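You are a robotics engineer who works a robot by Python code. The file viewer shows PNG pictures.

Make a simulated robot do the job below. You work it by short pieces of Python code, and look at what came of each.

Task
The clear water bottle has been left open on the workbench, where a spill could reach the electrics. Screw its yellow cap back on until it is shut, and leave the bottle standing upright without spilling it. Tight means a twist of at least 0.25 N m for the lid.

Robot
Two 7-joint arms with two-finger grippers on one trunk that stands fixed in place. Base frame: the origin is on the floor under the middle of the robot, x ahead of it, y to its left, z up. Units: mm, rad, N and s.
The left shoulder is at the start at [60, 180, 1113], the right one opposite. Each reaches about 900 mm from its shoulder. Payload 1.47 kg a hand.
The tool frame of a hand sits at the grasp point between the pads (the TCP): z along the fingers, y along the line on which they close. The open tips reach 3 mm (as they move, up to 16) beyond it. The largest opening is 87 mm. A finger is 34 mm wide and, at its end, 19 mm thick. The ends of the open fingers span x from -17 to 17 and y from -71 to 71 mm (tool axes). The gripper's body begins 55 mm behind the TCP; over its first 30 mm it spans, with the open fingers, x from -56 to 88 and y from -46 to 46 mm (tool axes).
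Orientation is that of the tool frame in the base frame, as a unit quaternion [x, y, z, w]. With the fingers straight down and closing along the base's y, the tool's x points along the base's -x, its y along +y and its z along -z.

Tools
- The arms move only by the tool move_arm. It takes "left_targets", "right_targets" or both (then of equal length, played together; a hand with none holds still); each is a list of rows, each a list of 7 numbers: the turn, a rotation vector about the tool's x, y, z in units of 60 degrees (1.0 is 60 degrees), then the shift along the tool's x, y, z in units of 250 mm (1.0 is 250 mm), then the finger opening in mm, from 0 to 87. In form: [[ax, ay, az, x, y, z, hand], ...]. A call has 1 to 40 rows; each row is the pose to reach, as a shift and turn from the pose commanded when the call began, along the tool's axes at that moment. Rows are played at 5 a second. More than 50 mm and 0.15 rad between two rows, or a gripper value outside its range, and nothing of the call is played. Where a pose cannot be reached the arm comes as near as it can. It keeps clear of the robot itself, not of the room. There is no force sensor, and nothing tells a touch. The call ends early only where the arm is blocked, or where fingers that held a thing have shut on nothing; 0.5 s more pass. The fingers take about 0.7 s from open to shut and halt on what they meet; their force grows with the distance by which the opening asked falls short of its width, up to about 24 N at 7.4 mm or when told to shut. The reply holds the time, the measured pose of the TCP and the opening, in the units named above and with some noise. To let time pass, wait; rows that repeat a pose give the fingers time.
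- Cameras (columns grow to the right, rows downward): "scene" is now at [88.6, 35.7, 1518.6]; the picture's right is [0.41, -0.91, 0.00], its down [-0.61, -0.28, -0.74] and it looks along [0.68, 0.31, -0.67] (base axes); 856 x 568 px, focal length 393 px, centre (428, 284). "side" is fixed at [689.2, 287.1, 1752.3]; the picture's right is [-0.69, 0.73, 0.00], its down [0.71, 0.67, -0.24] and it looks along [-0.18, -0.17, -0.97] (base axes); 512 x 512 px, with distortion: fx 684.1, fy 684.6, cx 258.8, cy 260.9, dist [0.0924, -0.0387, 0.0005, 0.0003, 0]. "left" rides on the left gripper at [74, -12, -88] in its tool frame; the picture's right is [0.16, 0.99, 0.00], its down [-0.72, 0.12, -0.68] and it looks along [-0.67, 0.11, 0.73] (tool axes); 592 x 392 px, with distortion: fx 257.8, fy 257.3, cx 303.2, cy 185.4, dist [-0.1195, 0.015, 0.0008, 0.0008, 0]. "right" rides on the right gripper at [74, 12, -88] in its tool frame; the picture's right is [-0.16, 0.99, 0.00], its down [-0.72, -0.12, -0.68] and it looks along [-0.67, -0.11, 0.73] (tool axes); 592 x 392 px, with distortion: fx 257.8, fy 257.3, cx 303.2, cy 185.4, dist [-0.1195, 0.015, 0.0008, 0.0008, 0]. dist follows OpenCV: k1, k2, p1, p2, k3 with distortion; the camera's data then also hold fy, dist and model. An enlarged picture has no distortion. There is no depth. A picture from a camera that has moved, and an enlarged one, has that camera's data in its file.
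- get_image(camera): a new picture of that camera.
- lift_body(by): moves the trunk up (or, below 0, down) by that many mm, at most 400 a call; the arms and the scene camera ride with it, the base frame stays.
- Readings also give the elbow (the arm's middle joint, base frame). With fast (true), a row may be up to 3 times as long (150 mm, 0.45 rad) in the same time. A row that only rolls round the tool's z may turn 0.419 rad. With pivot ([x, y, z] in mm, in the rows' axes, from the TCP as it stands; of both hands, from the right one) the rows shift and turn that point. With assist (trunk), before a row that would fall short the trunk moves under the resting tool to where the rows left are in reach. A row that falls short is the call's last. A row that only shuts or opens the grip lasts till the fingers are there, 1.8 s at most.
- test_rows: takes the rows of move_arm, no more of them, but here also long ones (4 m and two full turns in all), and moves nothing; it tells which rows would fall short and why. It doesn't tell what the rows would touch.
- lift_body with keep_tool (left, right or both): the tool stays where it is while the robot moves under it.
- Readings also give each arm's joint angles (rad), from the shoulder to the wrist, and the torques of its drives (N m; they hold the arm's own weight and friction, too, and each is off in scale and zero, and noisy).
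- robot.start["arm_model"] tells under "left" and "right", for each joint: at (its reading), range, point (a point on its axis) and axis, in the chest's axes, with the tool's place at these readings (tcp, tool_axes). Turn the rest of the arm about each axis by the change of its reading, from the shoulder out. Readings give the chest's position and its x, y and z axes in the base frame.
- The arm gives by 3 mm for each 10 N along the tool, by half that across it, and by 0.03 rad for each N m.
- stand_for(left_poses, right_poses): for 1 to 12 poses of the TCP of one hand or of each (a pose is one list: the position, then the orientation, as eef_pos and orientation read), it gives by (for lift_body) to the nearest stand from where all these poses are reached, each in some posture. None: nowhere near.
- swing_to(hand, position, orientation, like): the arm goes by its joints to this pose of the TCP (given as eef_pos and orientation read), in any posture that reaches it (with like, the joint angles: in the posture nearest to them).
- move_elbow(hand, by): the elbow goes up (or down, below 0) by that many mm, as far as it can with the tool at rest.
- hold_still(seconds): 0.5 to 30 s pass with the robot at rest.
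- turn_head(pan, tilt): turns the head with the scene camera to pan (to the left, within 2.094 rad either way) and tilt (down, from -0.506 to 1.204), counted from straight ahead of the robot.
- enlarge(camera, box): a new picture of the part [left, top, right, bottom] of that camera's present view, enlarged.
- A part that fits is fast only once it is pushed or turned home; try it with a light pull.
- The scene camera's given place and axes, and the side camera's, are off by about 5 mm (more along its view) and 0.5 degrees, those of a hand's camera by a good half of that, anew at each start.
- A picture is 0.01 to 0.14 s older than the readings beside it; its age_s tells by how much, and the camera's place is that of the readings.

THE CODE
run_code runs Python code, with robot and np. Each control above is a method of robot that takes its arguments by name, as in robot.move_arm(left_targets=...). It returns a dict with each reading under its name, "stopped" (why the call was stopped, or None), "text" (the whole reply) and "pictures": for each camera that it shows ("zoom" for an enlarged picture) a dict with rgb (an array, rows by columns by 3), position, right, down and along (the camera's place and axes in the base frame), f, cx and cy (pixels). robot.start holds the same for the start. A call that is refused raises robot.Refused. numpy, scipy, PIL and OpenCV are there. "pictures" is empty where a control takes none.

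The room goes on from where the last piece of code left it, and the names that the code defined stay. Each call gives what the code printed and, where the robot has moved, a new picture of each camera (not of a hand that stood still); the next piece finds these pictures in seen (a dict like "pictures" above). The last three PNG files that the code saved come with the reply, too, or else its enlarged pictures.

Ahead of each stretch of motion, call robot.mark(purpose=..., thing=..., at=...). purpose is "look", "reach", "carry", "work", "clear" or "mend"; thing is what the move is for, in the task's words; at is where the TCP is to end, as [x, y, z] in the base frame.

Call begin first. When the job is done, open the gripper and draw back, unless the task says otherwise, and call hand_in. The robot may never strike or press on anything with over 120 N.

Request:
begin()

```text
The code runs in /workdir/runs/start0.
t: 0.0
left_eef_pos: [459.4, 450.9, 1136.9]
left_orientation: [0.0, 1.0, 0.0, 0.001]
left_width: 87.0
left_joint angles: [0.377, 0.187, -0.052, 1.655, -0.335, 1.171, -0.318]
left_joint torques: [-5.11, -20.77, 0.62, -5.0, 0.06, -0.01, -0.06]
left_elbow: [157.8, 341.3, 1428.6]
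right_eef_pos: [543.5, -83.0, 1147.5]
right_orientation: [0.001, 1.0, 0.0, -0.001]
right_width: 86.9
right_joint angles: [-0.264, 0.475, 0.098, 1.595, -0.396, 1.227, 0.517]
right_joint torques: [-6.33, -12.81, 3.77, -7.22, 0.03, 0.03, 0.02]
right_elbow: [251.0, -233.5, 1424.1]
trunk travel left (down, up): [-112.0, 118.0]
chest position: [30.2, -0.5, 1112.6]
chest axes: [[1.0, -0.0002, 0.0], [0.0002, 1.0, 0.0], [0.0, 0.0, 1.0]]
head pan, tilt: [0.426, 0.731]
at 0 s; pictures: scene, right, left, side
```

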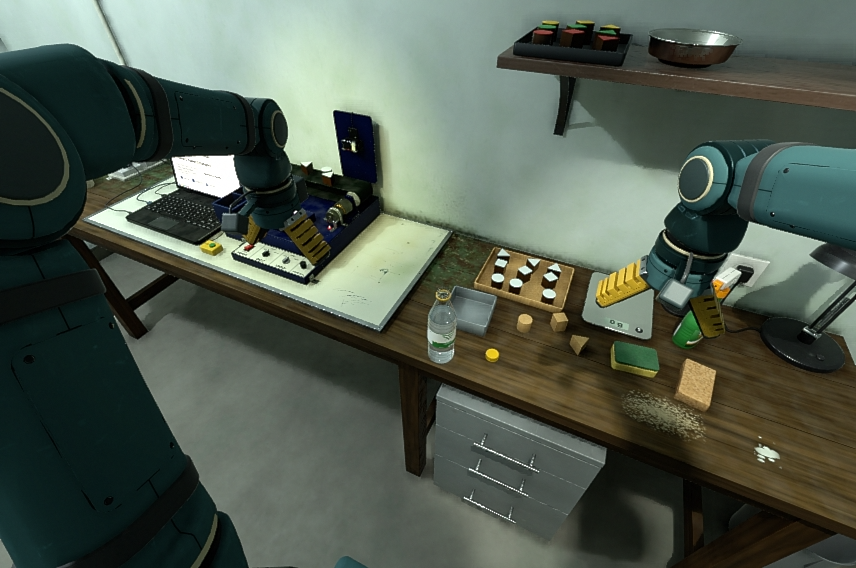

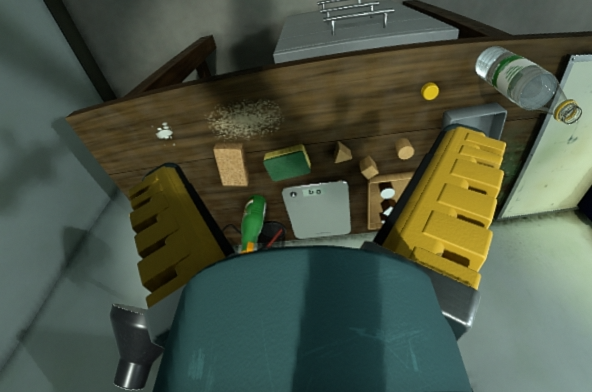

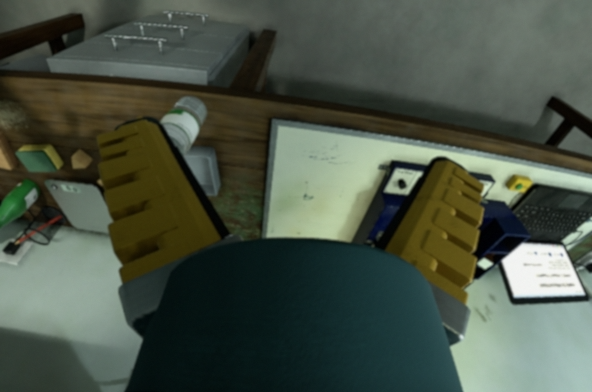

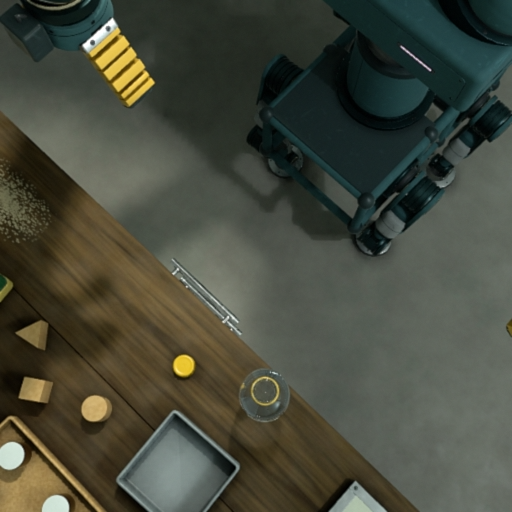

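```python
import json
print(robot.start.keys())
print(robot.start['arm_model'])
for k,v in robot.start['pictures'].items():
    print(k,{a:b for a,b in v.items() if a!='rgb'})
z1=robot.enlarge(camera='scene',box=[405,275,515,380])
z2=robot.enlarge(camera='side',box=[160,320,300,460])
z3=robot.enlarge(camera='right',box=[410,25,592,145])
for z in (z1,z2,z3):
    print(z['text']); print({a:b for a,b in z['pictures']['zoom'].items() if a!='rgb'}, z['pictures']['zoom']['rgb'].shape)
```

```text
dict_keys(['stopped', 'text', 't', 'left_eef_pos', 'left_orientation', 'left_width', 'left_joint angles', 'left_joint torques', 'left_elbow', 'right_eef_pos', 'right_orientation', 'right_width', 'right_joint angles', 'right_joint torques', 'right_elbow', 'trunk travel left (down, up)', 'chest position', 'chest axes', 'head pan, tilt', 'pictures', 'arm_model'])
{'left': {'at': [0.37717, 0.18745, -0.05288, 1.65422, -0.33458, 1.17077, -0.31748], 'range': [[-2.25147, 2.25147], [-1.46608, 2.05949], [-2.56563, 2.56563], [0.03491, 2.56563], [-2.86234, 2.86234], [-2.00713, 2.00713], [-3.00197, 3.00197]], 'point': [[30.0, 122.9, -155.6], [30.0, 179.7, 0.0], [48.9, 223.5, 98.2], [126.5, 337.9, 315.6], [229.9, 384.8, 306.3], [429.8, 450.4, 217.3], [429.8, 450.4, 147.3]], 'axis': [[0.0, 0.3429, 0.9394], [-0.3684, 0.8733, -0.3188], [-0.1732, -0.4014, -0.8994], [-0.4162, 0.8575, -0.3025], [-0.8751, -0.2873, 0.3895], [-0.3119, 0.9501, 0.0], [0.0, 0.0, 1.0]], 'slides': [False, False, False, False, False, False, False], 'tcp': [429.8, 450.4, 24.9], 'tool_axes': [[-1.0, 0.0003, 0.0], [0.0003, 1.0, 0.0], [0.0, 0.0, -1.0]]}, 'right': {'at': [-0.26354, 0.47421, 0.09756, 1.59453, -0.39619, 1.22784, 0.51679], 'range': [[-2.25147, 2.25147], [-1.46608, 2.05949], [-2.56563, 2.56563], [0.03491, 2.56563], [-2.86234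, 2.86234], [-2.00713, 2.00713], [-3.00197, 3.00197]], 'point': [[30.0, -122.9, -155.6], [30.0, -179.7, 0.0], [78.2, -200.8, 95.7], [221.6, -232.8, 307.2], [326.9, -189.6, 303.6], [514.0, -83.3, 226.8], [514.0, -83.2, 156.8]], 'axis': [[0.0, 0.3429, -0.9394], [-0.2605, 0.9069, 0.3311], [0.4409, -0.1933, 0.8765], [-0.343, 0.8661, 0.3636], [0.8187, 0.4654, -0.3363], [-0.4941, 0.8694, 0.0002], [-0.0001, 0.0002, -1.0]], 'slides': [False, False, False, False, False, False, False], 'tcp': [514.0, -83.2, 34.4], 'tool_axes': [[-1.0, 0.0001, 0.0001], [0.0001, 1.0, 0.0002], [-0.0001, 0.0002, -1.0]]}}
scene {'position': array([  88.6,   35.7, 1518.6]), 'right': array([ 0.4133, -0.9106,  0.    ]), 'down': array([-0.6085, -0.2762, -0.744 ]), 'along': array([ 0.6775,  0.3075, -0.6682]), 'f': 392.8, 'cx': 428.0, 'cy': 284.0, 'age_s': 0.043}
right {'position': array([ 470.3,  -72.5, 1236.6]), 'right': array([0.1593, 0.9872, 0.0015]), 'down': array([ 0.723 , -0.1176,  0.6808]), 'along': array([ 0.6723, -0.1072, -0.7324]), 'f': 257.8, 'cx': 303.2, 'cy': 185.4, 'fy': 257.3, 'dist': array([-0.1195,  0.015 ,  0.0008,  0.0008,  0.    ]), 'model': 'radial', 'age_s': 0.029}
left {'position': array([ 386.3,  439. , 1224.3]), 'right': array([-0.1578,  0.9875, -0.0014]), 'down': array([0.725 , 0.1167, 0.6789]), 'along': array([ 0.6705,  0.106 , -0.7342]), 'f': 257.8, 'cx': 303.2, 'cy': 185.4, 'fy': 257.3, 'dist': array([-0.1195,  0.015 ,  0.0008,  0.0008,  0.    ]), 'model': 'radial', 'age_s': 0.024}
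side {'position': array([ 689.2,  287.1, 1752.3]), 'right': array([-0.6862,  0.7274,  0.    ]), 'down': array([ 0.706 ,  0.6659, -0.2411]), 'along': array([-0.1754, -0.1655, -0.9705]), 'f': 684.1, 'cx': 258.8, 'cy': 260.9, 'fy': 684.6, 'dist': array([ 0.0924, -0.0387,  0.0005,  0.0003,  0.    ]), 'model': 'radial', 'age_s': 0.109}
5.41 times; it has an f, cx and cy of its own
{'position': array([  88.6,   35.7, 1518.6]), 'right': array([ 0.4133, -0.9106,  0.    ]), 'down': array([-0.6085, -0.2762, -0.744 ]), 'along': array([ 0.6775,  0.3075, -0.6682]), 'f': 2125.0, 'cx': 254.9, 'cy': 48.7, 'age_s': 0.043} (568, 856, 3)
3.66 times; it has an f, cx and cy of its own
{'position': array([ 689.2,  287.1, 1752.3]), 'right': array([-0.6862,  0.7274,  0.    ]), 'down': array([ 0.706 ,  0.6659, -0.2411]), 'along': array([-0.1754, -0.1655, -0.9705]), 'f': 2506.2, 'cx': 361.0, 'cy': -213.5, 'age_s': 0.109} (512, 512, 3)
2.32 times; it has an f, cx and cy of its own
{'position': array([ 470.3,  -72.5, 1236.6]), 'right': array([0.1593, 0.9872, 0.0015]), 'down': array([ 0.723 , -0.1176,  0.6808]), 'along': array([ 0.6723, -0.1072, -0.7324]), 'f': 597.9, 'cx': -253.6, 'cy': 480.9, 'age_s': 0.029} (393, 592, 3)
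at 0 s; pictures: 002_zoom.png, 003_zoom.png, 004_zoom.png
```

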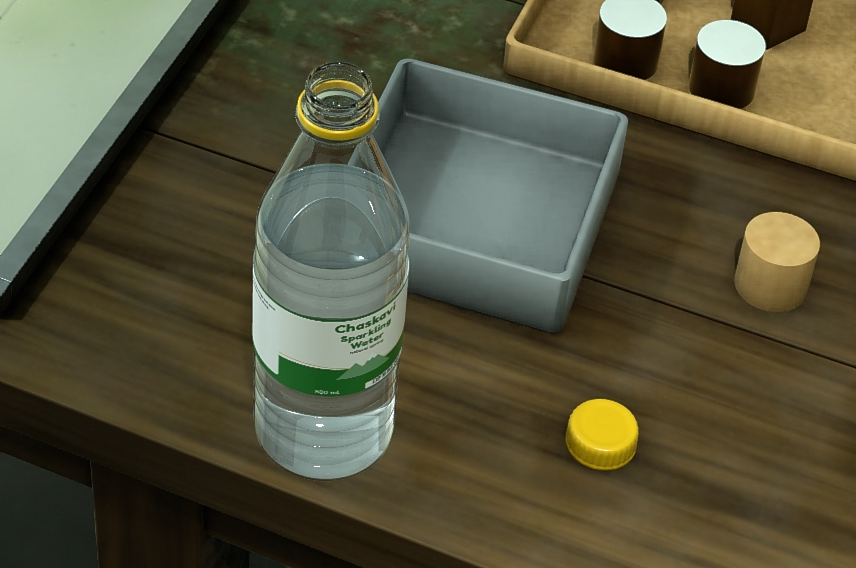

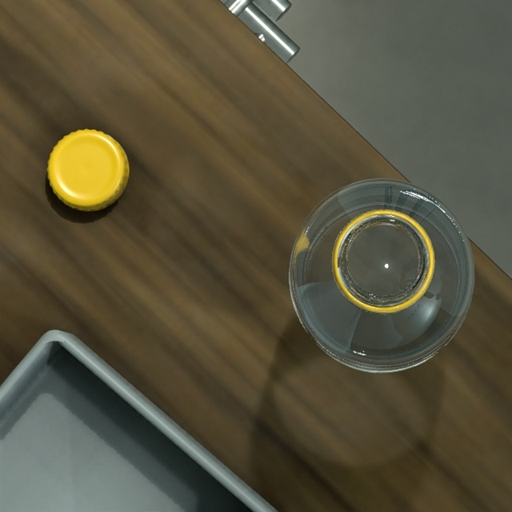

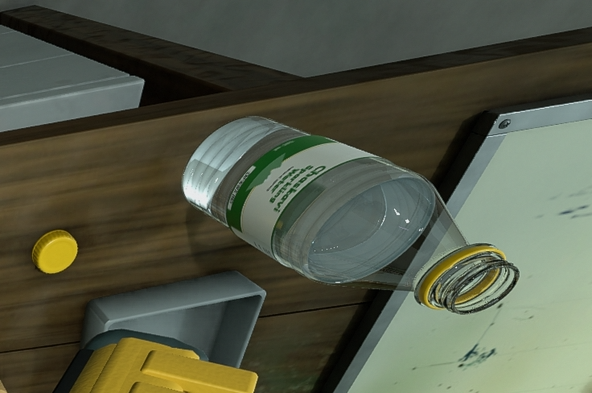

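```python
import cv2
from scipy.spatial.transform import Rotation as R, Slerp
from PIL import Image
def ray(p,u,v):
    fy=p.get('fy',p['f'])
    if 'dist' in p:
        K=np.array([[p['f'],0,p['cx']],[0,fy,p['cy']],[0,0,1.]])
        x,y=cv2.undistortPoints(np.array([[[u,v]]],float),K,np.array(p['dist']))[0,0]
    else:
        x=(u-p['cx'])/p['f']; y=(v-p['cy'])/fy
    d=x*np.array(p['right'])+y*np.array(p['down'])+np.array(p['along'])
    return np.array(p['position']),d/np.linalg.norm(d)
def tri(*rs):
    A=np.zeros((3,3));b=np.zeros(3)
    for o,d in rs:
        M=np.eye(3)-np.outer(d,d);A+=M;b+=M@o
    X=np.linalg.solve(A,b)
    return X.round(1),[round(float(np.linalg.norm(np.cross(X-o,d))),1) for o,d in rs]
def onz(r,z):
    o,d=r; return o+d*(z-o[2])/d[2]
def proj(p,X):
    X=np.atleast_2d(X)-np.array(p['position'])
    x=X@p['right'];y=X@p['down'];z=X@p['along']
    x=x/z;y=y/z
    if 'dist' in p:
        k1,k2,p1,p2,k3=p['dist'];r2=x*x+y*y;g=1+k1*r2+k2*r2**2+k3*r2**3
        x,y=x*g+2*p1*x*y+p2*(r2+2*x*x),y*g+p1*(r2+2*y*y)+2*p2*x*y
    return np.stack([p['f']*x+p['cx'],p.get('fy',p['f'])*y+p['cy']],1)
S,T,Rr=[z['pictures']['zoom'] for z in (z1,z2,z3)]
print('cap',tri(ray(S,603.5,425),ray(T,85.5,168),ray(Rr,58,254)))
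print('ring',tri(ray(S,337.5,107),ray(T,384,261),ray(Rr,464,278)))
print('mouth',tri(ray(S,339,86),ray(T,384,261),ray(Rr,485,287)))
print('cyl',tri(ray(S,782,239),ray(robot.start['pictures']['side'],94.5,408.5),ray(robot.start['pictures']['right'],406,153)))
print('box corner',tri(ray(S,566,279),ray(T,54,334),ray(Rr,92,303)))
z4=robot.enlarge(camera='scene',box=[420,280,466,315])
z5=robot.enlarge(camera='right',box=[530,85,592,135])
z6=robot.enlarge(camera='side',box=[222,352,308,438])
```

```text
cap (array([698. , 143.1, 758.6]), [4.4, 2.3, 4.4])
ring (array([652.1, 258.8, 948.5]), [4.1, 2.6, 3.1])
mouth (array([652.4, 259. , 959.4]), [4.3, 2.6, 2.8])
cyl (array([822.5,  97.3, 780.4]), [5.6, 3.2, 5.2])
box corner (array([749.9, 179.5, 772.4]), [6.4, 3.1, 6.2])
at 0 s; pictures: 005_zoom.png, 006_zoom.png, 007_zoom.png
```

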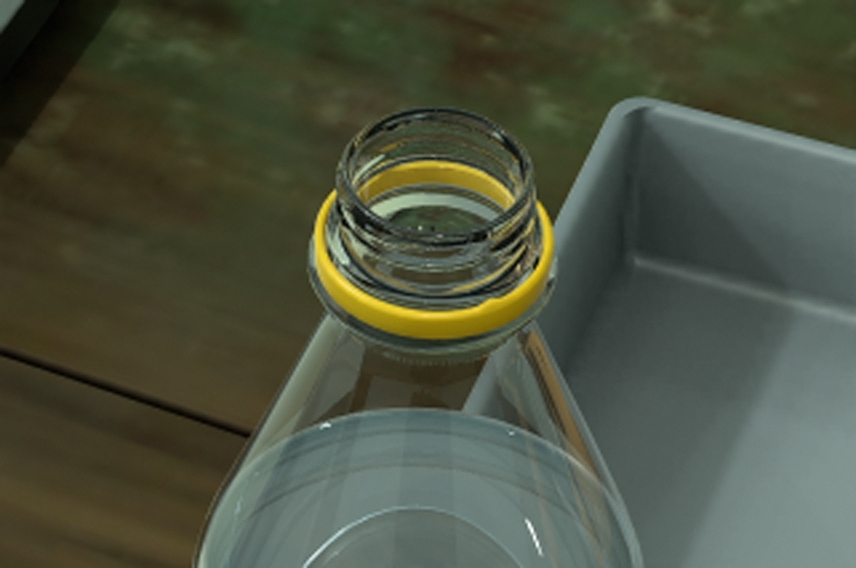

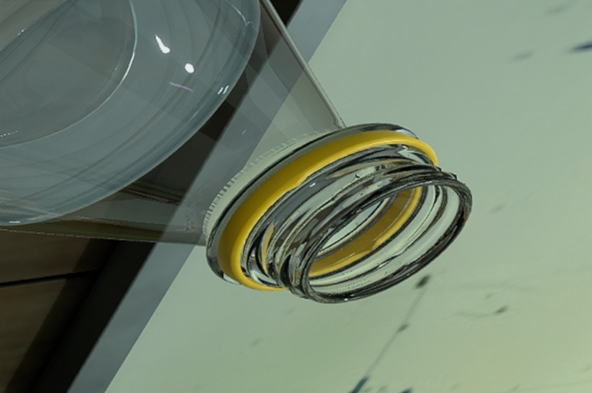

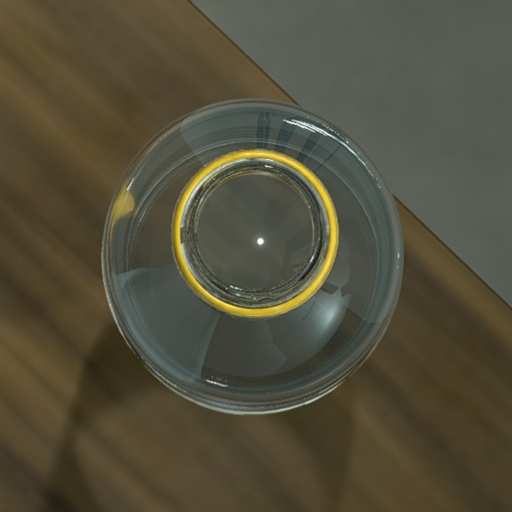

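```python
g=robot.get_image(camera='left'); print(g.keys()); print(g['text'])
def Rdown(yaw):  # yaw=0: tool x along -X, y along +Y ; yaw ccw from above
    return R.from_euler('z',yaw,degrees=True)*R.from_quat([0,1,0,0])
def Rside(az,pitch=0): # fingers along azimuth az, pitched down; tool x up
    a=np.radians(az);p=np.radians(pitch)
    z=np.array([np.cos(a)*np.cos(p),np.sin(a)*np.cos(p),-np.sin(p)])
    x=np.array([np.cos(a)*np.sin(p),np.sin(a)*np.sin(p),np.cos(p)])
    return R.from_matrix(np.stack([x,np.cross(z,x),z],1))
def P(p,r): return [float(v) for v in list(p)+list(r.as_quat())]
print(robot.stand_for(right_poses=[P([698,143,762],Rdown(0)),P([652,259,965],Rdown(0))])['text'])
print(robot.stand_for(left_poses=[P([698,143,762],Rdown(0)),P([652,259,965],Rdown(0))])['text'])
for az in (30,45,60):
    print(az,robot.stand_for(left_poses=[P([652,259,965],Rdown(0))],right_poses=[P([652,259,840],Rside(az))])['text'])
z7=robot.enlarge(camera='left',box=[90,85,240,185])
z8=robot.enlarge(camera='scene',box=[585,230,745,345])
z9=robot.enlarge(camera='scene',box=[205,170,345,275])
```

```text
dict_keys(['stopped', 'text', 'taken', 'pictures'])
taken
by: None
by: 0.0
30 by: -100.0
45 by: -100.0
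60 by: -100.0
at 0 s; pictures: scene, side, 014_zoom.png, 015_zoom.png, 016_zoom.png
```

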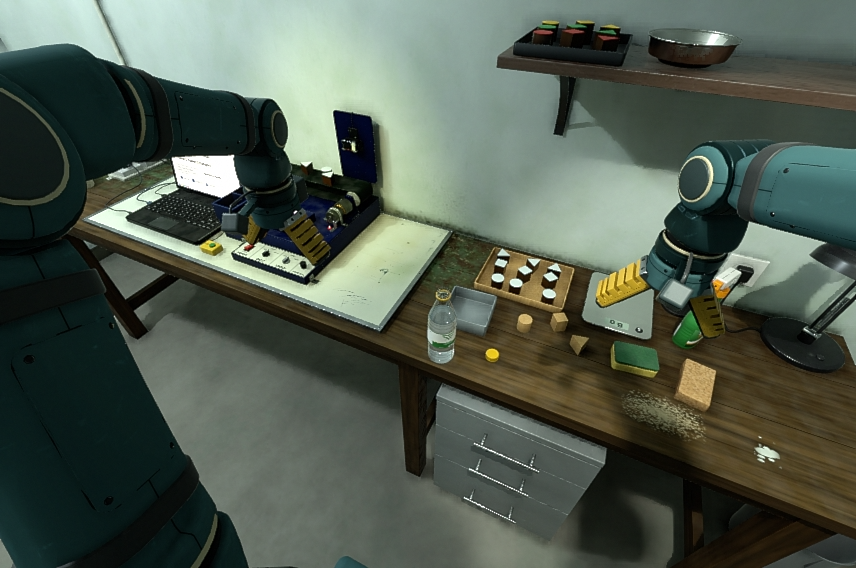

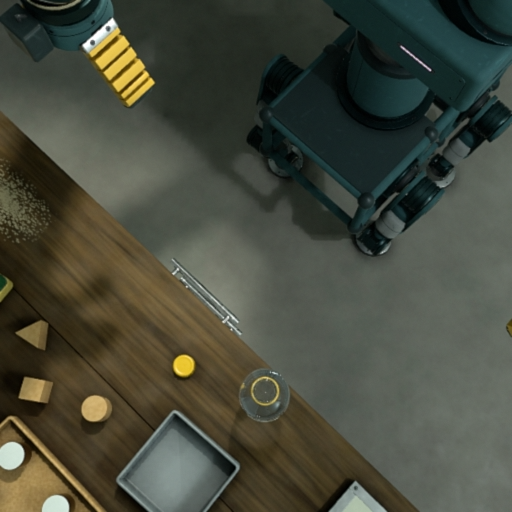

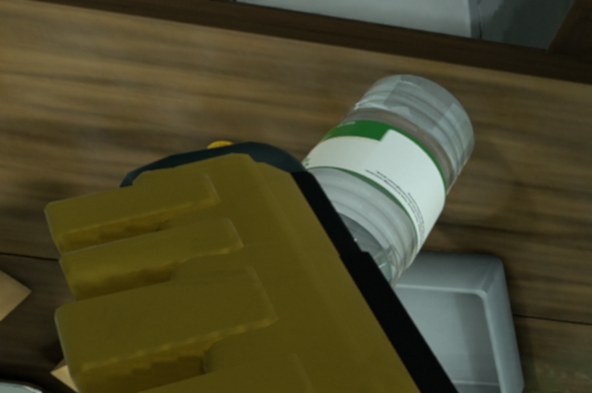

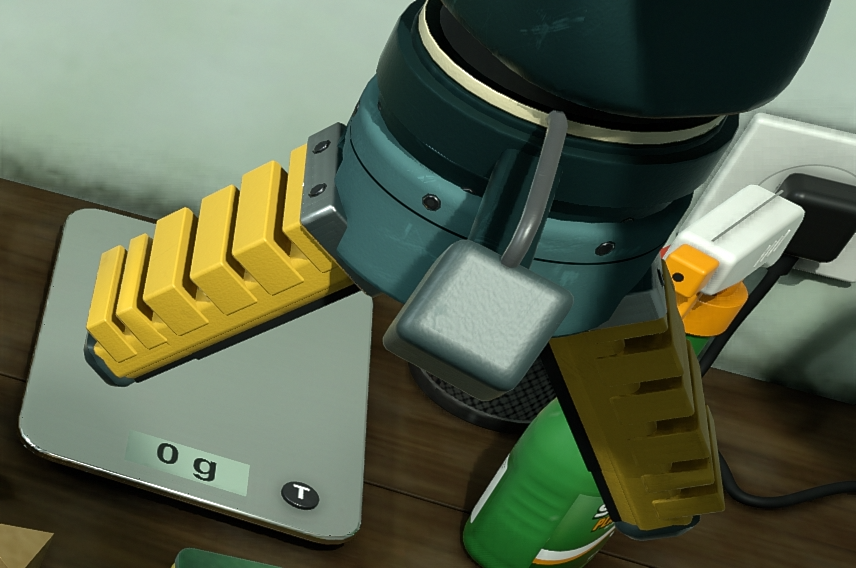

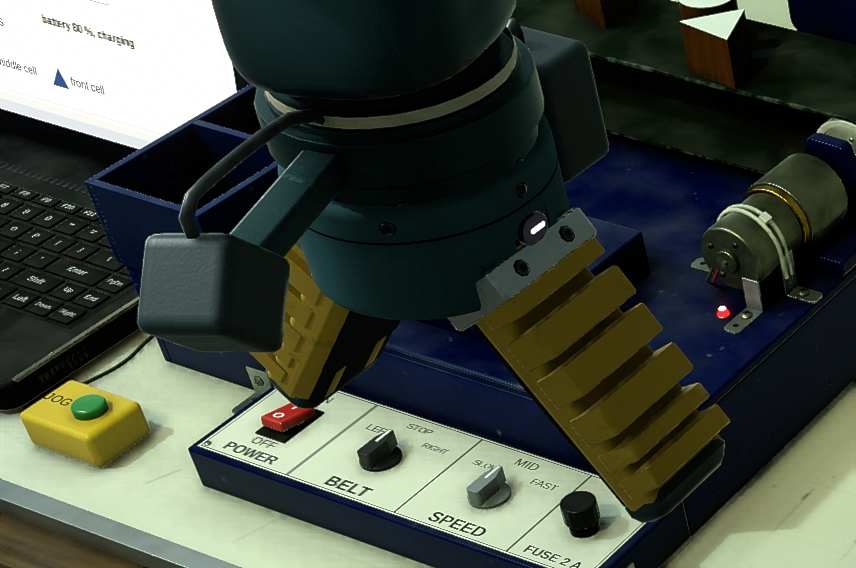

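```python
st=robot.start
def pose(r,h): return np.array(r[h+'_eef_pos'],float),R.from_quat(r[h+'_orientation'])
pR,rR=pose(st,'right');pL,rL=pose(st,'left')
def toolray(p,u,v,pp,rr):
    o,d=ray(p,u,v); return rr.inv().apply(o-pp),rr.inv().apply(d)
def onx(r,x):
    o,d=r; return o+d*(x-o[0])/d[0]
for uv in [(375,243),(445,128),(233,250),(175,165),(505,143),(130,192)]:
    print(uv,onx(toolray(st['pictures']['right'],*uv,pR,rR),15).round(1))
za=robot.enlarge(camera='right',box=[330,110,540,300])
zb=robot.enlarge(camera='right',box=[100,145,270,315])
zc=robot.enlarge(camera='side',box=[40,0,170,130])
```

```text
(375, 243) [ 15.   20.1 -50.9]
(445, 128) [15.  58.2 -1.8]
(233, 250) [ 15. -19. -49.]
(175, 165) [ 15.  -55.7  -2.7]
(505, 143) [ 15.   75.4 -15.5]
(130, 192) [ 15.  -71.4 -17.2]
at 0 s; pictures: 018_zoom.png, 019_zoom.png, 020_zoom.png
```

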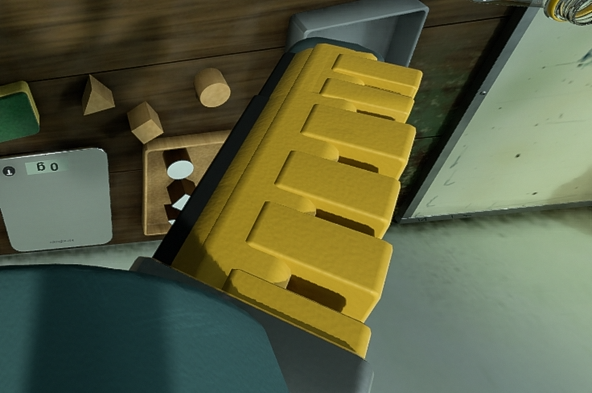

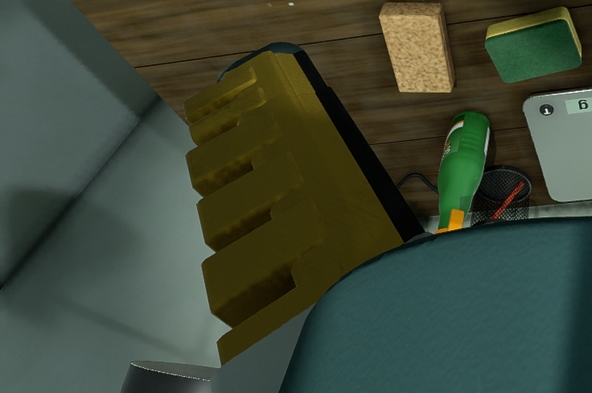

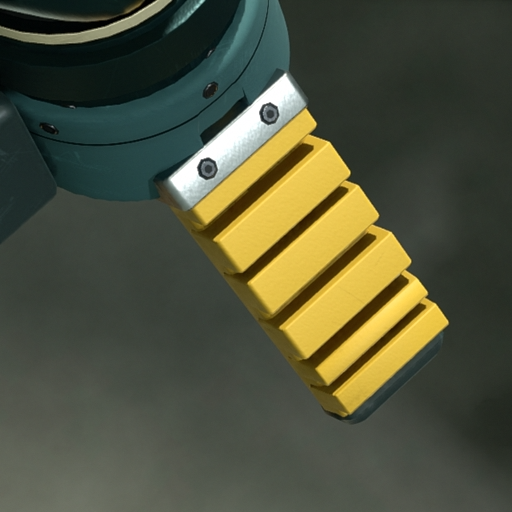

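```python
AM=st['arm_model']
def fk(h,q,chest=np.array([30.,0,1112.3]),pts=False):
    m=AM[h];Rm=np.eye(3);t=np.zeros(3);ps=[]
    for i in range(7):
        a=np.array(m['axis'][i]);a=a/np.linalg.norm(a);p=np.array(m['point'][i])
        ps.append(Rm@p+t+chest)
        Ri=R.from_rotvec(a*(q[i]-m['at'][i])).as_matrix()
        t=Rm@(p-Ri@p)+t;Rm=Rm@Ri
    out=(Rm@np.array(m['tcp'])+t+chest,R.from_matrix(Rm@np.array(m['tool_axes']).T))
    return out+(np.array(ps),) if pts else out
from scipy.optimize import least_squares
def ik(h,p,r,q0,chest=np.array([30.,0,1112.3])):
    lo,hi=np.array(AM[h]['range']).T
    def f(q):
        a,b=fk(h,q,chest); return np.r_[a-p,(b*r.inv()).as_rotvec()*300,(q-q0)*1.0]
    s=least_squares(f,np.clip(q0,lo+1e-3,hi-1e-3),bounds=(lo,hi));return s.x,np.linalg.norm(s.fun[:6])
cmd={'left':[np.array([459.8,450.4,1137.1]),Rdown(0),87.],'right':[np.array([544.,-83.2,1146.9]),Rdown(0),87.]}
def row(h,p,r,w):
    p0,r0,_=cmd[h]
    return [float(v) for v in np.r_[(r0.inv()*r).as_rotvec()/np.radians(60),r0.inv().apply(np.array(p)-p0)/250,w]]
for az in (25,35,45,60):
  for z in (835,):
    r=Rside(az);d=r.apply([0,0,1]);B=np.array([652,259,z])
    t=robot.test_rows(right_targets=[row('right',B-d*110,r,87),row('right',B-d*12,r,87)])
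    q,e=ik('right',B-d*12,r,np.array(AM['right']['at']))
    print(az,z,t['text'],q.round(2),round(e,1),fk('right',q,pts=True)[2][3].round())
for yaw in (0,45,90,135,170):
    r=Rdown(yaw)
    t=robot.test_rows(left_targets=[row('left',[690,143,1030],r,60),row('left',[698,143,762],r,60)])
    q,e=ik('left',np.array([698,143,762]),r,np.array(AM['left']['at'])+np.r_[0,0,0,0,0,0,np.radians(yaw)])
    print(yaw,t['text'],q.round(2),round(e,1),fk('left',q,pts=True)[2][3].round())
print(t)
```

```text
25 835 every row is in reach [ 0.16  2.03  1.03  1.29 -0.62 -0.99  1.89] 0.0 [ 379. -137.  938.]
35 835 every row is in reach [ 0.27  2.06  1.1   1.31 -0.75 -0.73  1.87] 0.0 [ 371. -165.  920.]
45 835 every row is in reach [ 0.33  2.06  1.13  1.3  -0.91 -0.48  1.97] 0.0 [ 368. -183.  914.]
60 835 every row is in reach [ 0.03  1.68  0.51  1.2   1.96  0.71 -0.17] 0.0 [ 418. -147. 1046.]
0 every row is in reach [-0.01  1.37 -0.1   0.94 -0.34  0.86  0.22] 0.0 [ 424.  191. 1147.]
45 every row is in reach [-0.01  1.37 -0.1   0.94 -0.34  0.86  1.  ] 0.0 [ 424.  191. 1147.]
90 every row is in reach [-0.01  1.37 -0.1   0.94 -0.34  0.86  1.79] 0.0 [ 424.  191. 1147.]
135 every row is in reach [-0.01  1.37 -0.1   0.94 -0.34  0.86  2.57] 0.0 [ 424.  191. 1147.]
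170 every row is in reach [-0.14  1.4  -0.39  0.94  0.05  0.84  3.  ] 0.0 [ 423.  154. 1151.]
{'stopped': None, 'text': 'every row is in reach', 'every row is in reach': '', 'pictures': {}}
at 0 s; pictures: scene, side
```

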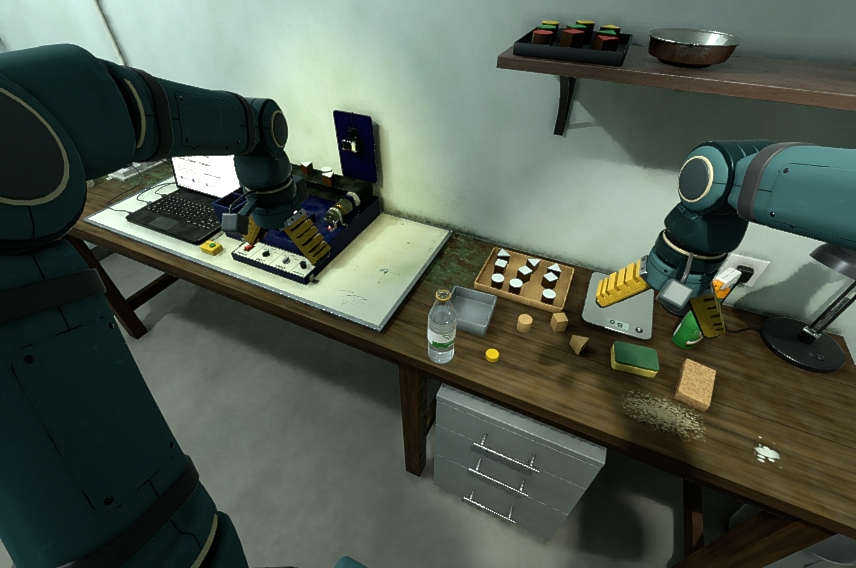

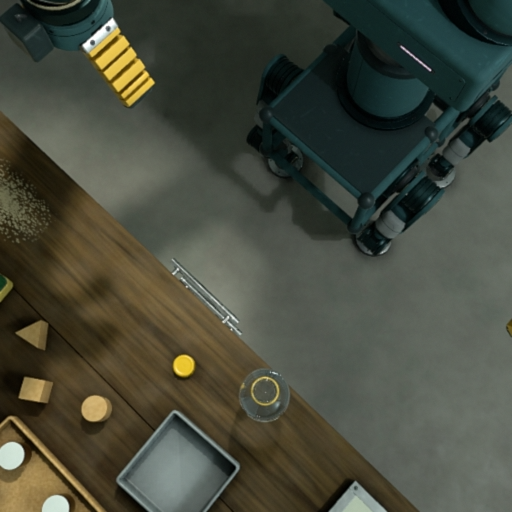

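```python
def RsideD(az,pitch=0): return Rside(az,pitch)*R.from_euler('z',180,degrees=True)
def follow(h,poses,q0,chest=np.array([30.,0,1112.3])):
    q=np.array(q0,float);E=0
    for p,r in poses:
        q,e=ik(h,np.array(p,float),r,q,chest);E=max(E,e)
    return q,E
def lin(p0,r0,p1,r1,n):
    sl=Slerp([0,1],R.concatenate([r0,r1]))
    return [(np.array(p0)+(np.array(p1)-np.array(p0))*s,sl(s)) for s in np.linspace(0,1,n+1)[1:]]
for az in (15,25,35,45,60):
  for z in (840,):
    r=RsideD(az);d=r.apply([0,0,1]);B=np.array([652,259,z])
    t=robot.test_rows(right_targets=[row('right',B-d*110,r,87),row('right',B-d*12,r,87)])
    q,e=follow('right',lin(pR,rR,B-d*110,r,10)+lin(B-d*110,r,B-d*12,r,3),AM['right']['at'])
    print(az,z,t['text'],q.round(2),round(e,1),fk('right',q,pts=True)[2][3].round(), robot.stand_for(right_poses=[P(B-d*12,r)])['text'],robot.stand_for(right_poses=[P(B-d*12,r)],left_poses=[P([652,259,970],Rdown(0))])['text'])
# bench edge
sp=st['pictures']
for zz in (735,745,755):
    print(zz,'side edge',onz(ray(T,222,0),zz).round(1),onz(ray(T,512,277),zz).round(1),'scene edge',onz(ray(S,0,385),zz).round(1),onz(ray(S,480,562),zz).round(1),'base',onz(ray(S,324,427),zz).round(1))
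for yaw in (170,90,0,-90,-160):
    q,e=ik('left',np.array([652,259,970]),Rdown(yaw),np.array([-0.01,1.37,-0.1,0.94,-0.34,0.86,0.22+np.radians(yaw)]));print(yaw,q.round(2),e)
```

```text
15 840 every row is in reach [-0.65  1.67 -0.07  1.23 -2.72  1.23  2.77] 0.0 [ 347.   47. 1118.] by: -100.0 by: -100.0
25 840 every row is in reach [-0.7   1.64 -0.23  1.3  -2.86  1.17  2.99] 1.2 [ 342.   53. 1131.] by: -100.0 by: -100.0
35 840 every row is in reach [-0.75  1.66 -0.29  1.28 -2.86  1.13  3.  ] 52.1 [ 331.   66. 1130.] by: -100.0 by: -100.0
45 840 every row is in reach [-0.74  1.67 -0.49  1.31 -0.09 -1.19  0.26] 0.0 [ 338.   58. 1127.] by: -100.0 by: -100.0
60 840 every row is in reach [-0.36  1.59 -0.09  1.21 -0.77 -1.06  0.13] 0.0 [ 401.  -48. 1115.] by: -100.0 by: -100.0
735 side edge [610. 134. 735.] [610.7 295.7 735. ] scene edge [618.6 407.6 735. ] [619.3 169.1 735. ] base [658.8 259.5 735. ]
745 side edge [610.7 135.5 745. ] [611.4 295.7 745. ] scene edge [611.9 402.9 745. ] [612.6 167.4 745. ] base [651.5 256.7 745. ]
755 side edge [611.5 137.  755. ] [612.2 295.6 755. ] scene edge [605.1 398.1 755. ] [605.8 165.7 755. ] base [644.3 253.8 755. ]
170 [-0.01  0.82 -0.17  1.32 -0.27  0.98  3.  ] 0.003829301170868447
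90 [ 0.04  0.82 -0.09  1.32 -0.33  1.    1.65] 0.0035617032457287237
0 [ 0.04  0.82 -0.09  1.32 -0.33  1.    0.08] 0.0035617013188301494
-90 [ 0.04  0.82 -0.09  1.32 -0.33  1.   -1.49] 0.0035616895451981343
-160 [ 0.04  0.82 -0.09  1.32 -0.33  1.   -2.71] 0.0035617076425768176
at 0 s; pictures: scene, side
```

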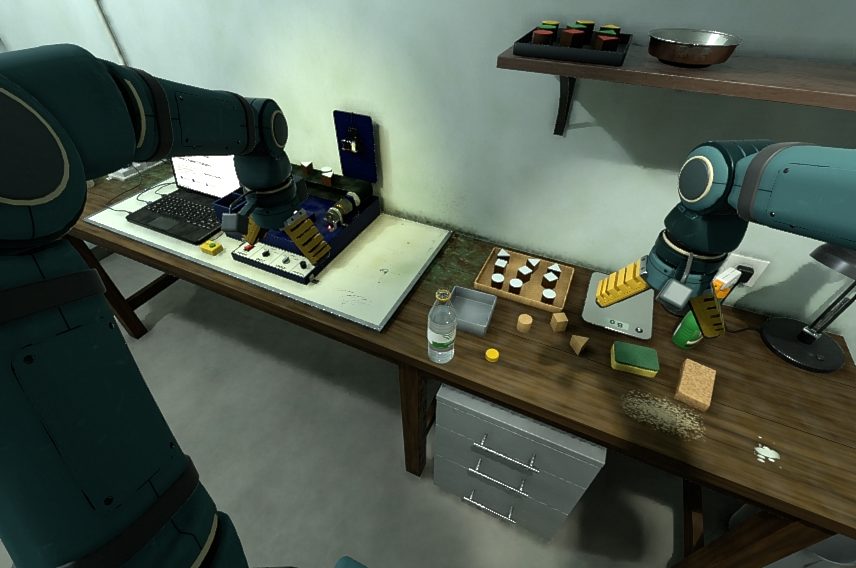

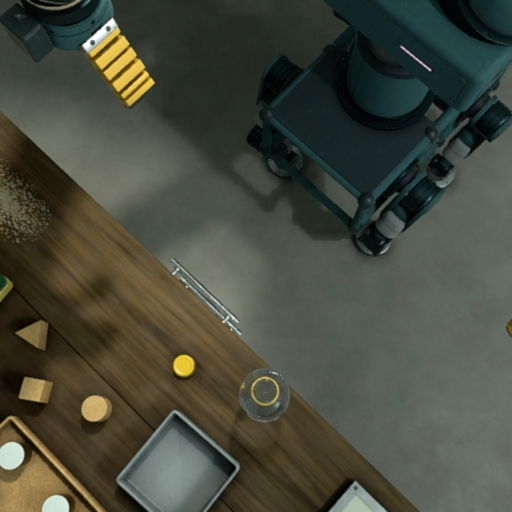

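```python
robot.mark(purpose='reach',thing='yellow cap',at=[698,143,765])
m1=robot.lift_body(by=-100)
print(m1['text'])
```

```text
t: 1.8
left_eef_pos: [459.8, 451.4, 1037.4]
left_orientation: [0.0, 1.0, 0.0, 0.002]
left_width: 87.0
left_joint angles: [0.374, 0.187, -0.056, 1.653, -0.333, 1.173, -0.319]
left_joint torques: [-4.41, -19.84, 0.41, -4.9, 0.02, -0.09, -0.03]
left_elbow: [155.9, 334.9, 1327.7]
right_eef_pos: [543.6, -82.6, 1047.4]
right_orientation: [0.001, 1.0, 0.0, -0.001]
right_width: 86.9
right_joint angles: [-0.262, 0.473, 0.103, 1.593, -0.398, 1.23, 0.52]
right_joint torques: [-5.41, -12.0, 3.42, -7.21, -0.07, -0.1, 0.03]
right_elbow: [253.9, -232.2, 1320.4]
trunk travel left (down, up): [-12.0, 218.0]
chest position: [29.2, 1.3, 1013.2]
chest axes: [[1.0, 0.0, 0.0002], [0.0, 1.0, 0.0001], [-0.0002, -0.0001, 1.0]]
head pan, tilt: [0.426, 0.731]
at 2 s; pictures: scene, right, left, side
```

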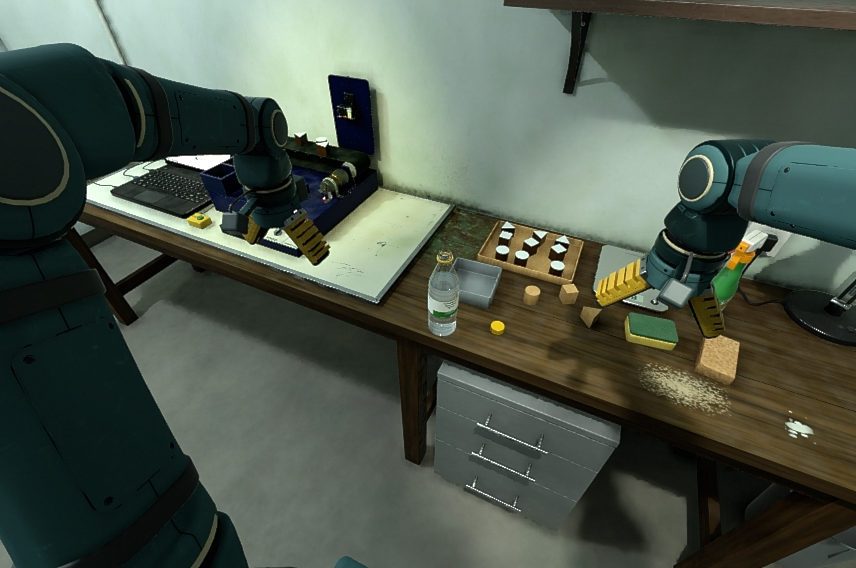

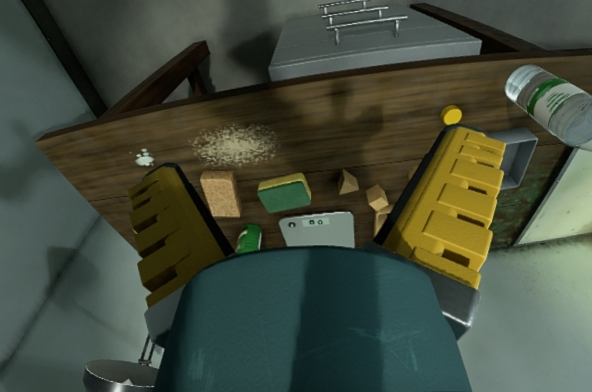

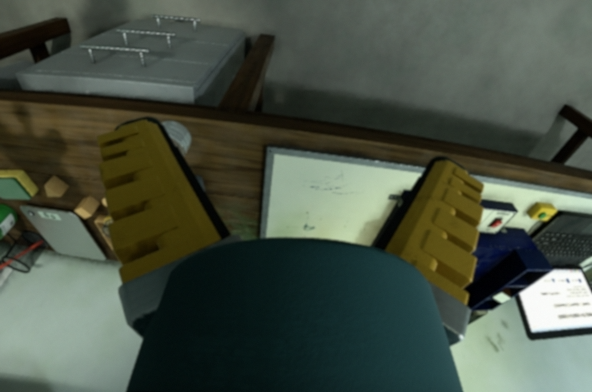

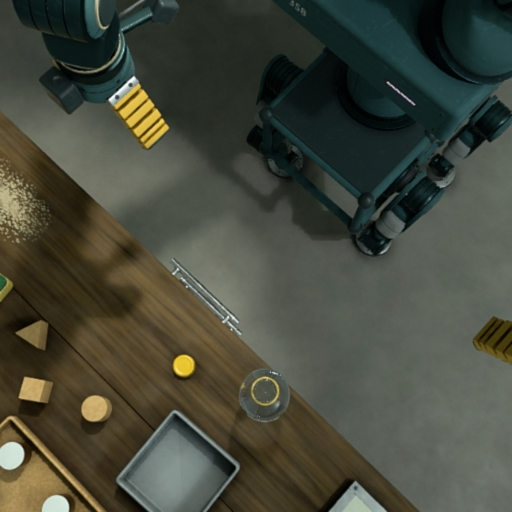

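```python
CH=np.array([30.,0,1012.6])
cmd={'left':[np.array([459.7,450.8,1037.2]),Rdown(0),87.],'right':[np.array([543.7,-83.0,1047.3]),Rdown(0),87.]}
def zoom(c,b): return robot.enlarge(camera=c,box=[int(v) for v in b])['pictures']['zoom']
S1=zoom('scene',[400,240,545,340]); R1=zoom('right',[425,60,592,170]); T1=zoom('side',[141,323,227,409])
def bez(ps,s):
    ps=[np.array(p,float) for p in ps]
    while len(ps)>1: ps=[a+(b-a)*s for a,b in zip(ps[:-1],ps[1:])]
    return ps[0]
def ease(n,a=0.22):
    t=np.linspace(0,1,2001);v=np.minimum(1,np.minimum(t,1-t)/a);v=np.sin(v*np.pi/2);s=np.cumsum(v);s/=s[-1]
    return np.interp(np.arange(1,n+1)/n,t,s)
def path(h,ctrl,r1,w1,n,start=None):
    p0,r0,w0=start or cmd[h];sl=Slerp([0,1],R.concatenate([r0,r1]))
    return [(bez([p0]+list(ctrl),s),sl(min(s,1)),w0+(w1-w0)*s) for s in ease(n)]
def rows(h,pp): return [row(h,*x) for x in pp]
def steps(h,pp):
    a=[cmd[h]]+list(pp)
    return max(np.linalg.norm(x[0]-y[0]) for x,y in zip(a[:-1],a[1:])),max((x[1].inv()*y[1]).magnitude() for x,y in zip(a[:-1],a[1:]))
B=np.array([652,259,830.]);AZ=45;dB=Rside(AZ).apply([0,0,1])
N=26
pl=path('left',[[500,260,1075],[690,125,1090],[697,141,960],[697,142,835]],Rdown(75),48,N)
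pr=path('right',[[540,-60,960],B-dB*290,B-dB*195],Rside(AZ),87,N)
print(steps('left',pl),steps('right',pr))
print(robot.test_rows(left_targets=rows('left',pl),right_targets=rows('right',pr))['text'])
ql=np.array(m1['left_joint angles']);qr=np.array(m1['right_joint angles'])
for a,b in zip(pl,pr):
    ql,e=ik('left',a[0],a[1],ql,CH);qr,e2=ik('right',b[0],b[1],qr,CH)
    print(a[0].round(),round(np.linalg.norm(a[0][:2]-B[:2])),b[0].round(),b[1].apply([0,0,1]).round(2),qr.round(2),round(e2,1),fk('right',qr,CH,True)[2][3].round())
```

```text
(np.float64(33.226002979855), 0.05992773821080178) (np.float64(17.081344742217272), 0.11873705318562229)
every row is in reach
[ 461.  446. 1038.] 267 [ 544.  -83. 1046.] [-0.    0.01 -1.  ] [-0.26  0.47  0.1   1.6  -0.39  1.22  0.52] 0.0 [ 252. -234. 1319.]
[ 464.  432. 1041.] 255 [ 543.  -81. 1041.] [-0.02  0.04 -1.  ] [-0.24  0.48  0.1   1.6  -0.35  1.21  0.53] 0.0 [ 254. -236. 1318.]
[ 471.  411. 1045.] 236 [ 542.  -79. 1033.] [-0.03  0.1  -0.99] [-0.22  0.48  0.11  1.61 -0.3   1.18  0.55] 0.0 [ 256. -239. 1316.]
[ 481.  384. 1049.] 212 [ 541.  -75. 1023.] [-0.05  0.16 -0.99] [-0.19  0.49  0.11  1.63 -0.24  1.14  0.57] 0.0 [ 259. -244. 1313.]
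[ 494.  355. 1054.] 185 [ 538.  -69. 1010.] [-0.07  0.24 -0.97] [-0.15  0.49  0.12  1.66 -0.16  1.09  0.59] 0.0 [ 262. -250. 1310.]
[ 511.  326. 1057.] 157 [534. -63. 997.] [-0.08  0.33 -0.94] [-0.12  0.5   0.13  1.7  -0.07  1.03  0.61] 0.0 [ 265. -256. 1306.]
[ 528.  299. 1059.] 131 [530. -55. 984.] [-0.08  0.41 -0.91] [-0.08  0.51  0.15  1.74  0.01  0.96  0.62] 0.0 [ 268. -262. 1302.]
[ 546.  275. 1060.] 107 [526. -47. 970.] [-0.07  0.48 -0.87] [-0.03  0.52  0.17  1.79  0.11  0.89  0.62] 0.0 [ 271. -269. 1298.]
[ 564.  252. 1059.] 88 [521. -38. 957.] [-0.06  0.56 -0.83] [0.02 0.53 0.2  1.84 0.2  0.81 0.61] 0.0 [ 275. -277. 1292.]
[ 582.  232. 1055.] 75 [516. -29. 944.] [-0.04  0.63 -0.78] [0.07 0.55 0.24 1.89 0.31 0.73 0.58] 0.0 [ 281. -286. 1285.]
[ 599.  213. 1050.] 70 [511. -19. 931.] [-0.01  0.69 -0.72] [0.14 0.57 0.3  1.94 0.42 0.65 0.54] 0.0 [ 287. -296. 1275.]
[ 615.  198. 1043.] 71 [507.  -8. 918.] [ 0.02  0.75 -0.67] [0.21 0.61 0.37 1.99 0.54 0.57 0.48] 0.0 [ 295. -310. 1262.]
[ 630.  184. 1034.] 78 [502.   3. 906.] [ 0.07  0.79 -0.61] [0.31 0.66 0.47 2.04 0.65 0.47 0.41] 0.0 [ 304. -327. 1242.]
[ 644.  173. 1024.] 87 [498.  14. 894.] [ 0.11  0.83 -0.54] [0.42 0.74 0.59 2.08 0.76 0.36 0.33] 0.0 [ 314. -350. 1214.]
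[ 656.  163. 1011.] 96 [495.  25. 883.] [ 0.16  0.86 -0.48] [0.56 0.86 0.75 2.12 0.84 0.23 0.25] 0.0 [ 323. -380. 1169.]
[667. 156. 996.] 104 [492.  36. 873.] [ 0.22  0.88 -0.42] [0.69 1.04 0.91 2.16 0.85 0.06 0.21] 0.0 [ 329. -410. 1104.]
[676. 150. 980.] 111 [491.  48. 864.] [ 0.28  0.89 -0.35] [ 0.8   1.24  1.04  2.18  0.78 -0.1   0.22] 0.0 [ 327. -429. 1028.]
[683. 146. 962.] 117 [490.  59. 855.] [ 0.34  0.89 -0.29] [ 0.87  1.44  1.12  2.2   0.69 -0.24  0.24] 0.0 [ 319. -431.  954.]
[688. 143. 943.] 121 [490.  70. 848.] [ 0.4   0.89 -0.23] [ 0.93  1.63  1.16  2.21  0.58 -0.35  0.27] 0.0 [ 305. -421.  888.]
[692. 142. 922.] 124 [492.  81. 842.] [ 0.47  0.87 -0.17] [ 0.97  1.8   1.19  2.22  0.48 -0.44  0.3 ] 0.0 [ 288. -400.  830.]
[695. 141. 901.] 125 [495.  92. 837.] [ 0.53  0.84 -0.12] [ 1.    1.96  1.21  2.21  0.37 -0.5   0.33] 0.0 [ 268. -373.  782.]
[696. 141. 880.] 126 [500. 102. 833.] [ 0.59  0.8  -0.08] [ 1.01  2.06  1.21  2.19  0.21 -0.52  0.45] 0.0 [ 256. -351.  756.]
[697. 142. 862.] 126 [505. 110. 831.] [ 0.64  0.77 -0.04] [ 0.98  2.06  1.17  2.18 -0.03 -0.55  0.73] 0.0 [ 264. -344.  757.]
[697. 142. 847.] 125 [509. 116. 830.] [ 0.68  0.74 -0.02] [ 0.95  2.06  1.15  2.16 -0.19 -0.58  0.93] 0.0 [ 271. -337.  759.]
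[697. 142. 838.] 125 [513. 120. 830.] [ 0.7   0.71 -0.  ] [ 0.92  2.06  1.14  2.15 -0.28 -0.61  1.04] 0.0 [ 277. -332.  760.]
[697. 142. 835.] 125 [514. 121. 830.] [0.71 0.71 0.  ] [ 0.91  2.06  1.13  2.14 -0.31 -0.62  1.08] 0.0 [ 278. -330.  761.]
at 2 s; pictures: scene, side, 049_zoom.png, 050_zoom.png, 051_zoom.png
```

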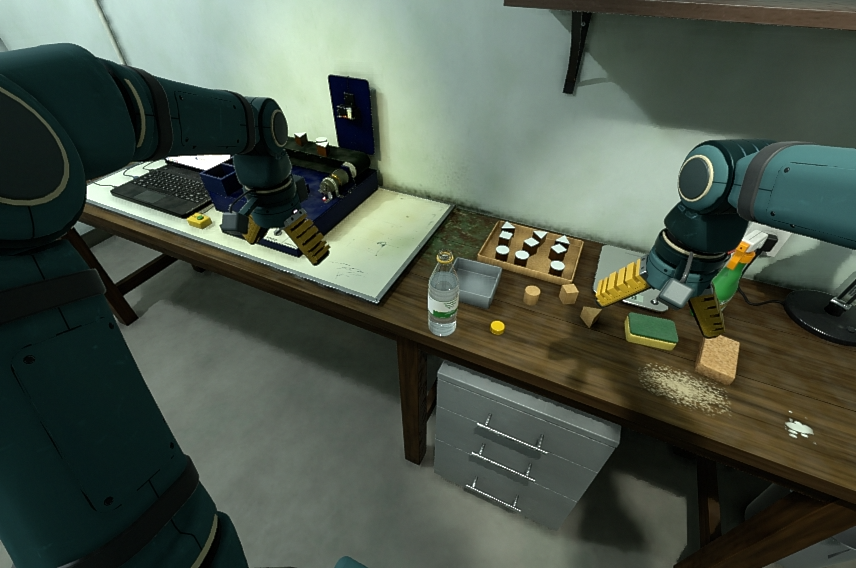

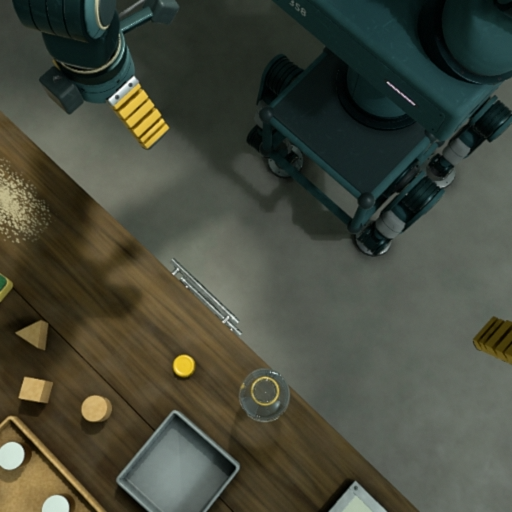

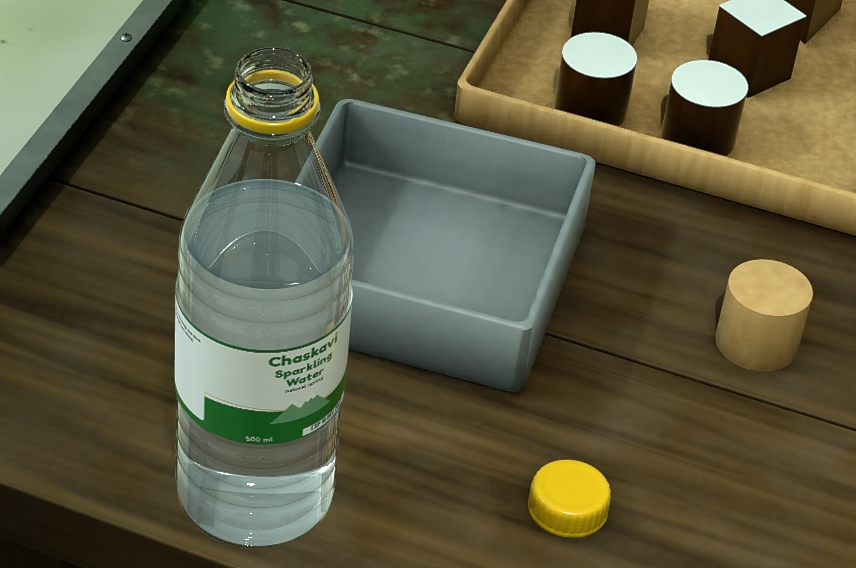

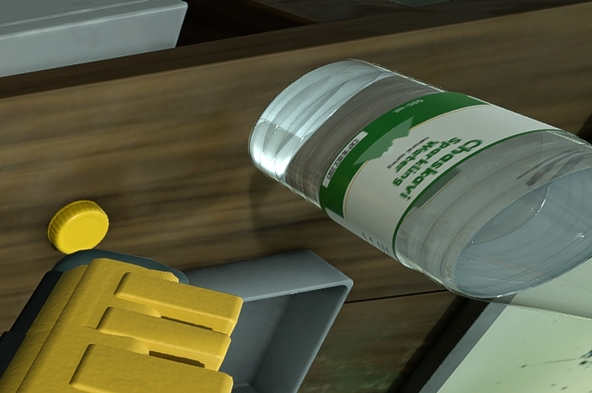

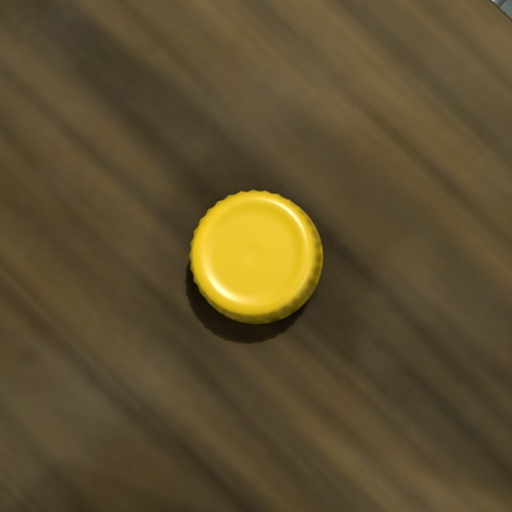

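```python
zs=zoom('side',[10,0,190,160])
sd=seen['side']
for uv in [(39,80),(52,66),(70,113),(60,108),(178,12)]:
    print(uv,[ (onz(ray(sd,*uv),z)-cmd['right'][0]).round() for z in (1120,1160)])
print(proj(sd,cmd['right'][0]+[0,0,55]),proj(sd,cmd['right'][0]+[0,0,110]))
```

```text
(39, 80) [array([ 47., -27.,  73.]), array([ 53.,  -2., 113.])]
(52, 66) [array([ 27., -29.,  73.]), array([ 35.,  -3., 113.])]
(70, 113) [array([50., 21., 73.]), array([ 56.,  44., 113.])]
(60, 108) [array([53., 10., 73.]), array([ 59.,  33., 113.])]
(178, 12) [array([-104.,   20.,   73.]), array([-88.,  42., 113.])]
[[95.62738245 75.3614803 ]] [[82.05664829 46.08249568]]
at 2 s; pictures: 054_zoom.png
```

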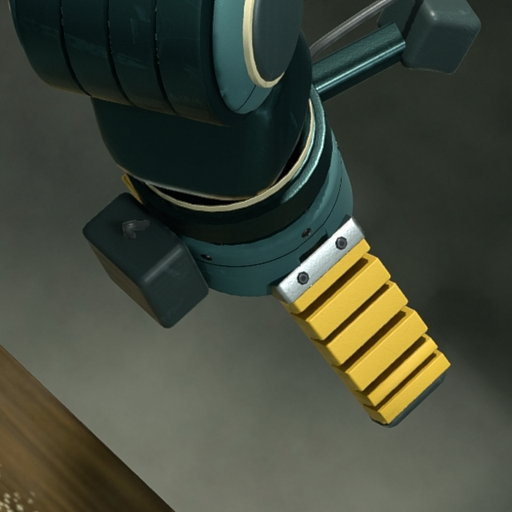

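```python
log=[]
def go(left=None,right=None,**k):
    a={}
    if left: a['left_targets']=rows('left',left)
    if right: a['right_targets']=rows('right',right)
    m=robot.move_arm(**a,**k)
    if left: cmd['left']=[np.array(left[-1][0],float),left[-1][1],left[-1][2]]
    if right: cmd['right']=[np.array(right[-1][0],float),right[-1][1],right[-1][2]]
    log.append((m,{h:list(cmd[h]) for h in cmd}))
    print(m['stopped']);print(m['text'])
    for h in cmd:
        if h+'_eef_pos' in m:
            p,r=pose(m,h);print(h,'err',(p-cmd[h][0]).round(1),(r*cmd[h][1].inv()).as_rotvec().round(4))
    return m
robot.mark(purpose='reach',thing='yellow cap',at=[698,143,765])
m2=go(pl,pr)
```

```text
None
t: 7.4
left_eef_pos: [696.5, 142.7, 833.5]
left_orientation: [-0.609, 0.793, 0.0, 0.0]
left_width: 50.0
left_joint angles: [-0.134, 1.052, -0.143, 1.087, -0.26, 1.042, 1.51]
left_joint torques: [-10.31, -31.85, 0.03, -5.07, 0.12, -0.02, -0.02]
left_elbow: [392.6, 194.5, 1165.6]
right_eef_pos: [514.7, 120.7, 829.5]
right_orientation: [0.653, 0.271, 0.653, -0.271]
right_width: 86.9
right_joint angles: [0.916, 2.059, 1.129, 2.142, -0.309, -0.623, 1.079]
right_joint torques: [-5.4, -6.87, 9.42, 6.48, -0.72, 0.7, -0.01]
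right_elbow: [276.4, -331.1, 760.4]
left joints allow a turn about the tool's z of: [4.887, -1.92]
right joints allow a turn about the tool's z of: [1.92, -6.283]
trunk travel left (down, up): [-12.0, 218.0]
chest position: [29.3, 1.2, 1012.9]
chest axes: [[1.0, 0.0, 0.0001], [0.0, 1.0, 0.0001], [-0.0001, -0.0001, 1.0]]
head pan, tilt: [0.426, 0.731]
left err [-0.5  0.7 -1.5] [0.     0.     0.0008]
right err [ 0.6 -0.4 -0.5] [-0.     -0.      0.0014]
at 7 s; pictures: scene, right, left, side
```

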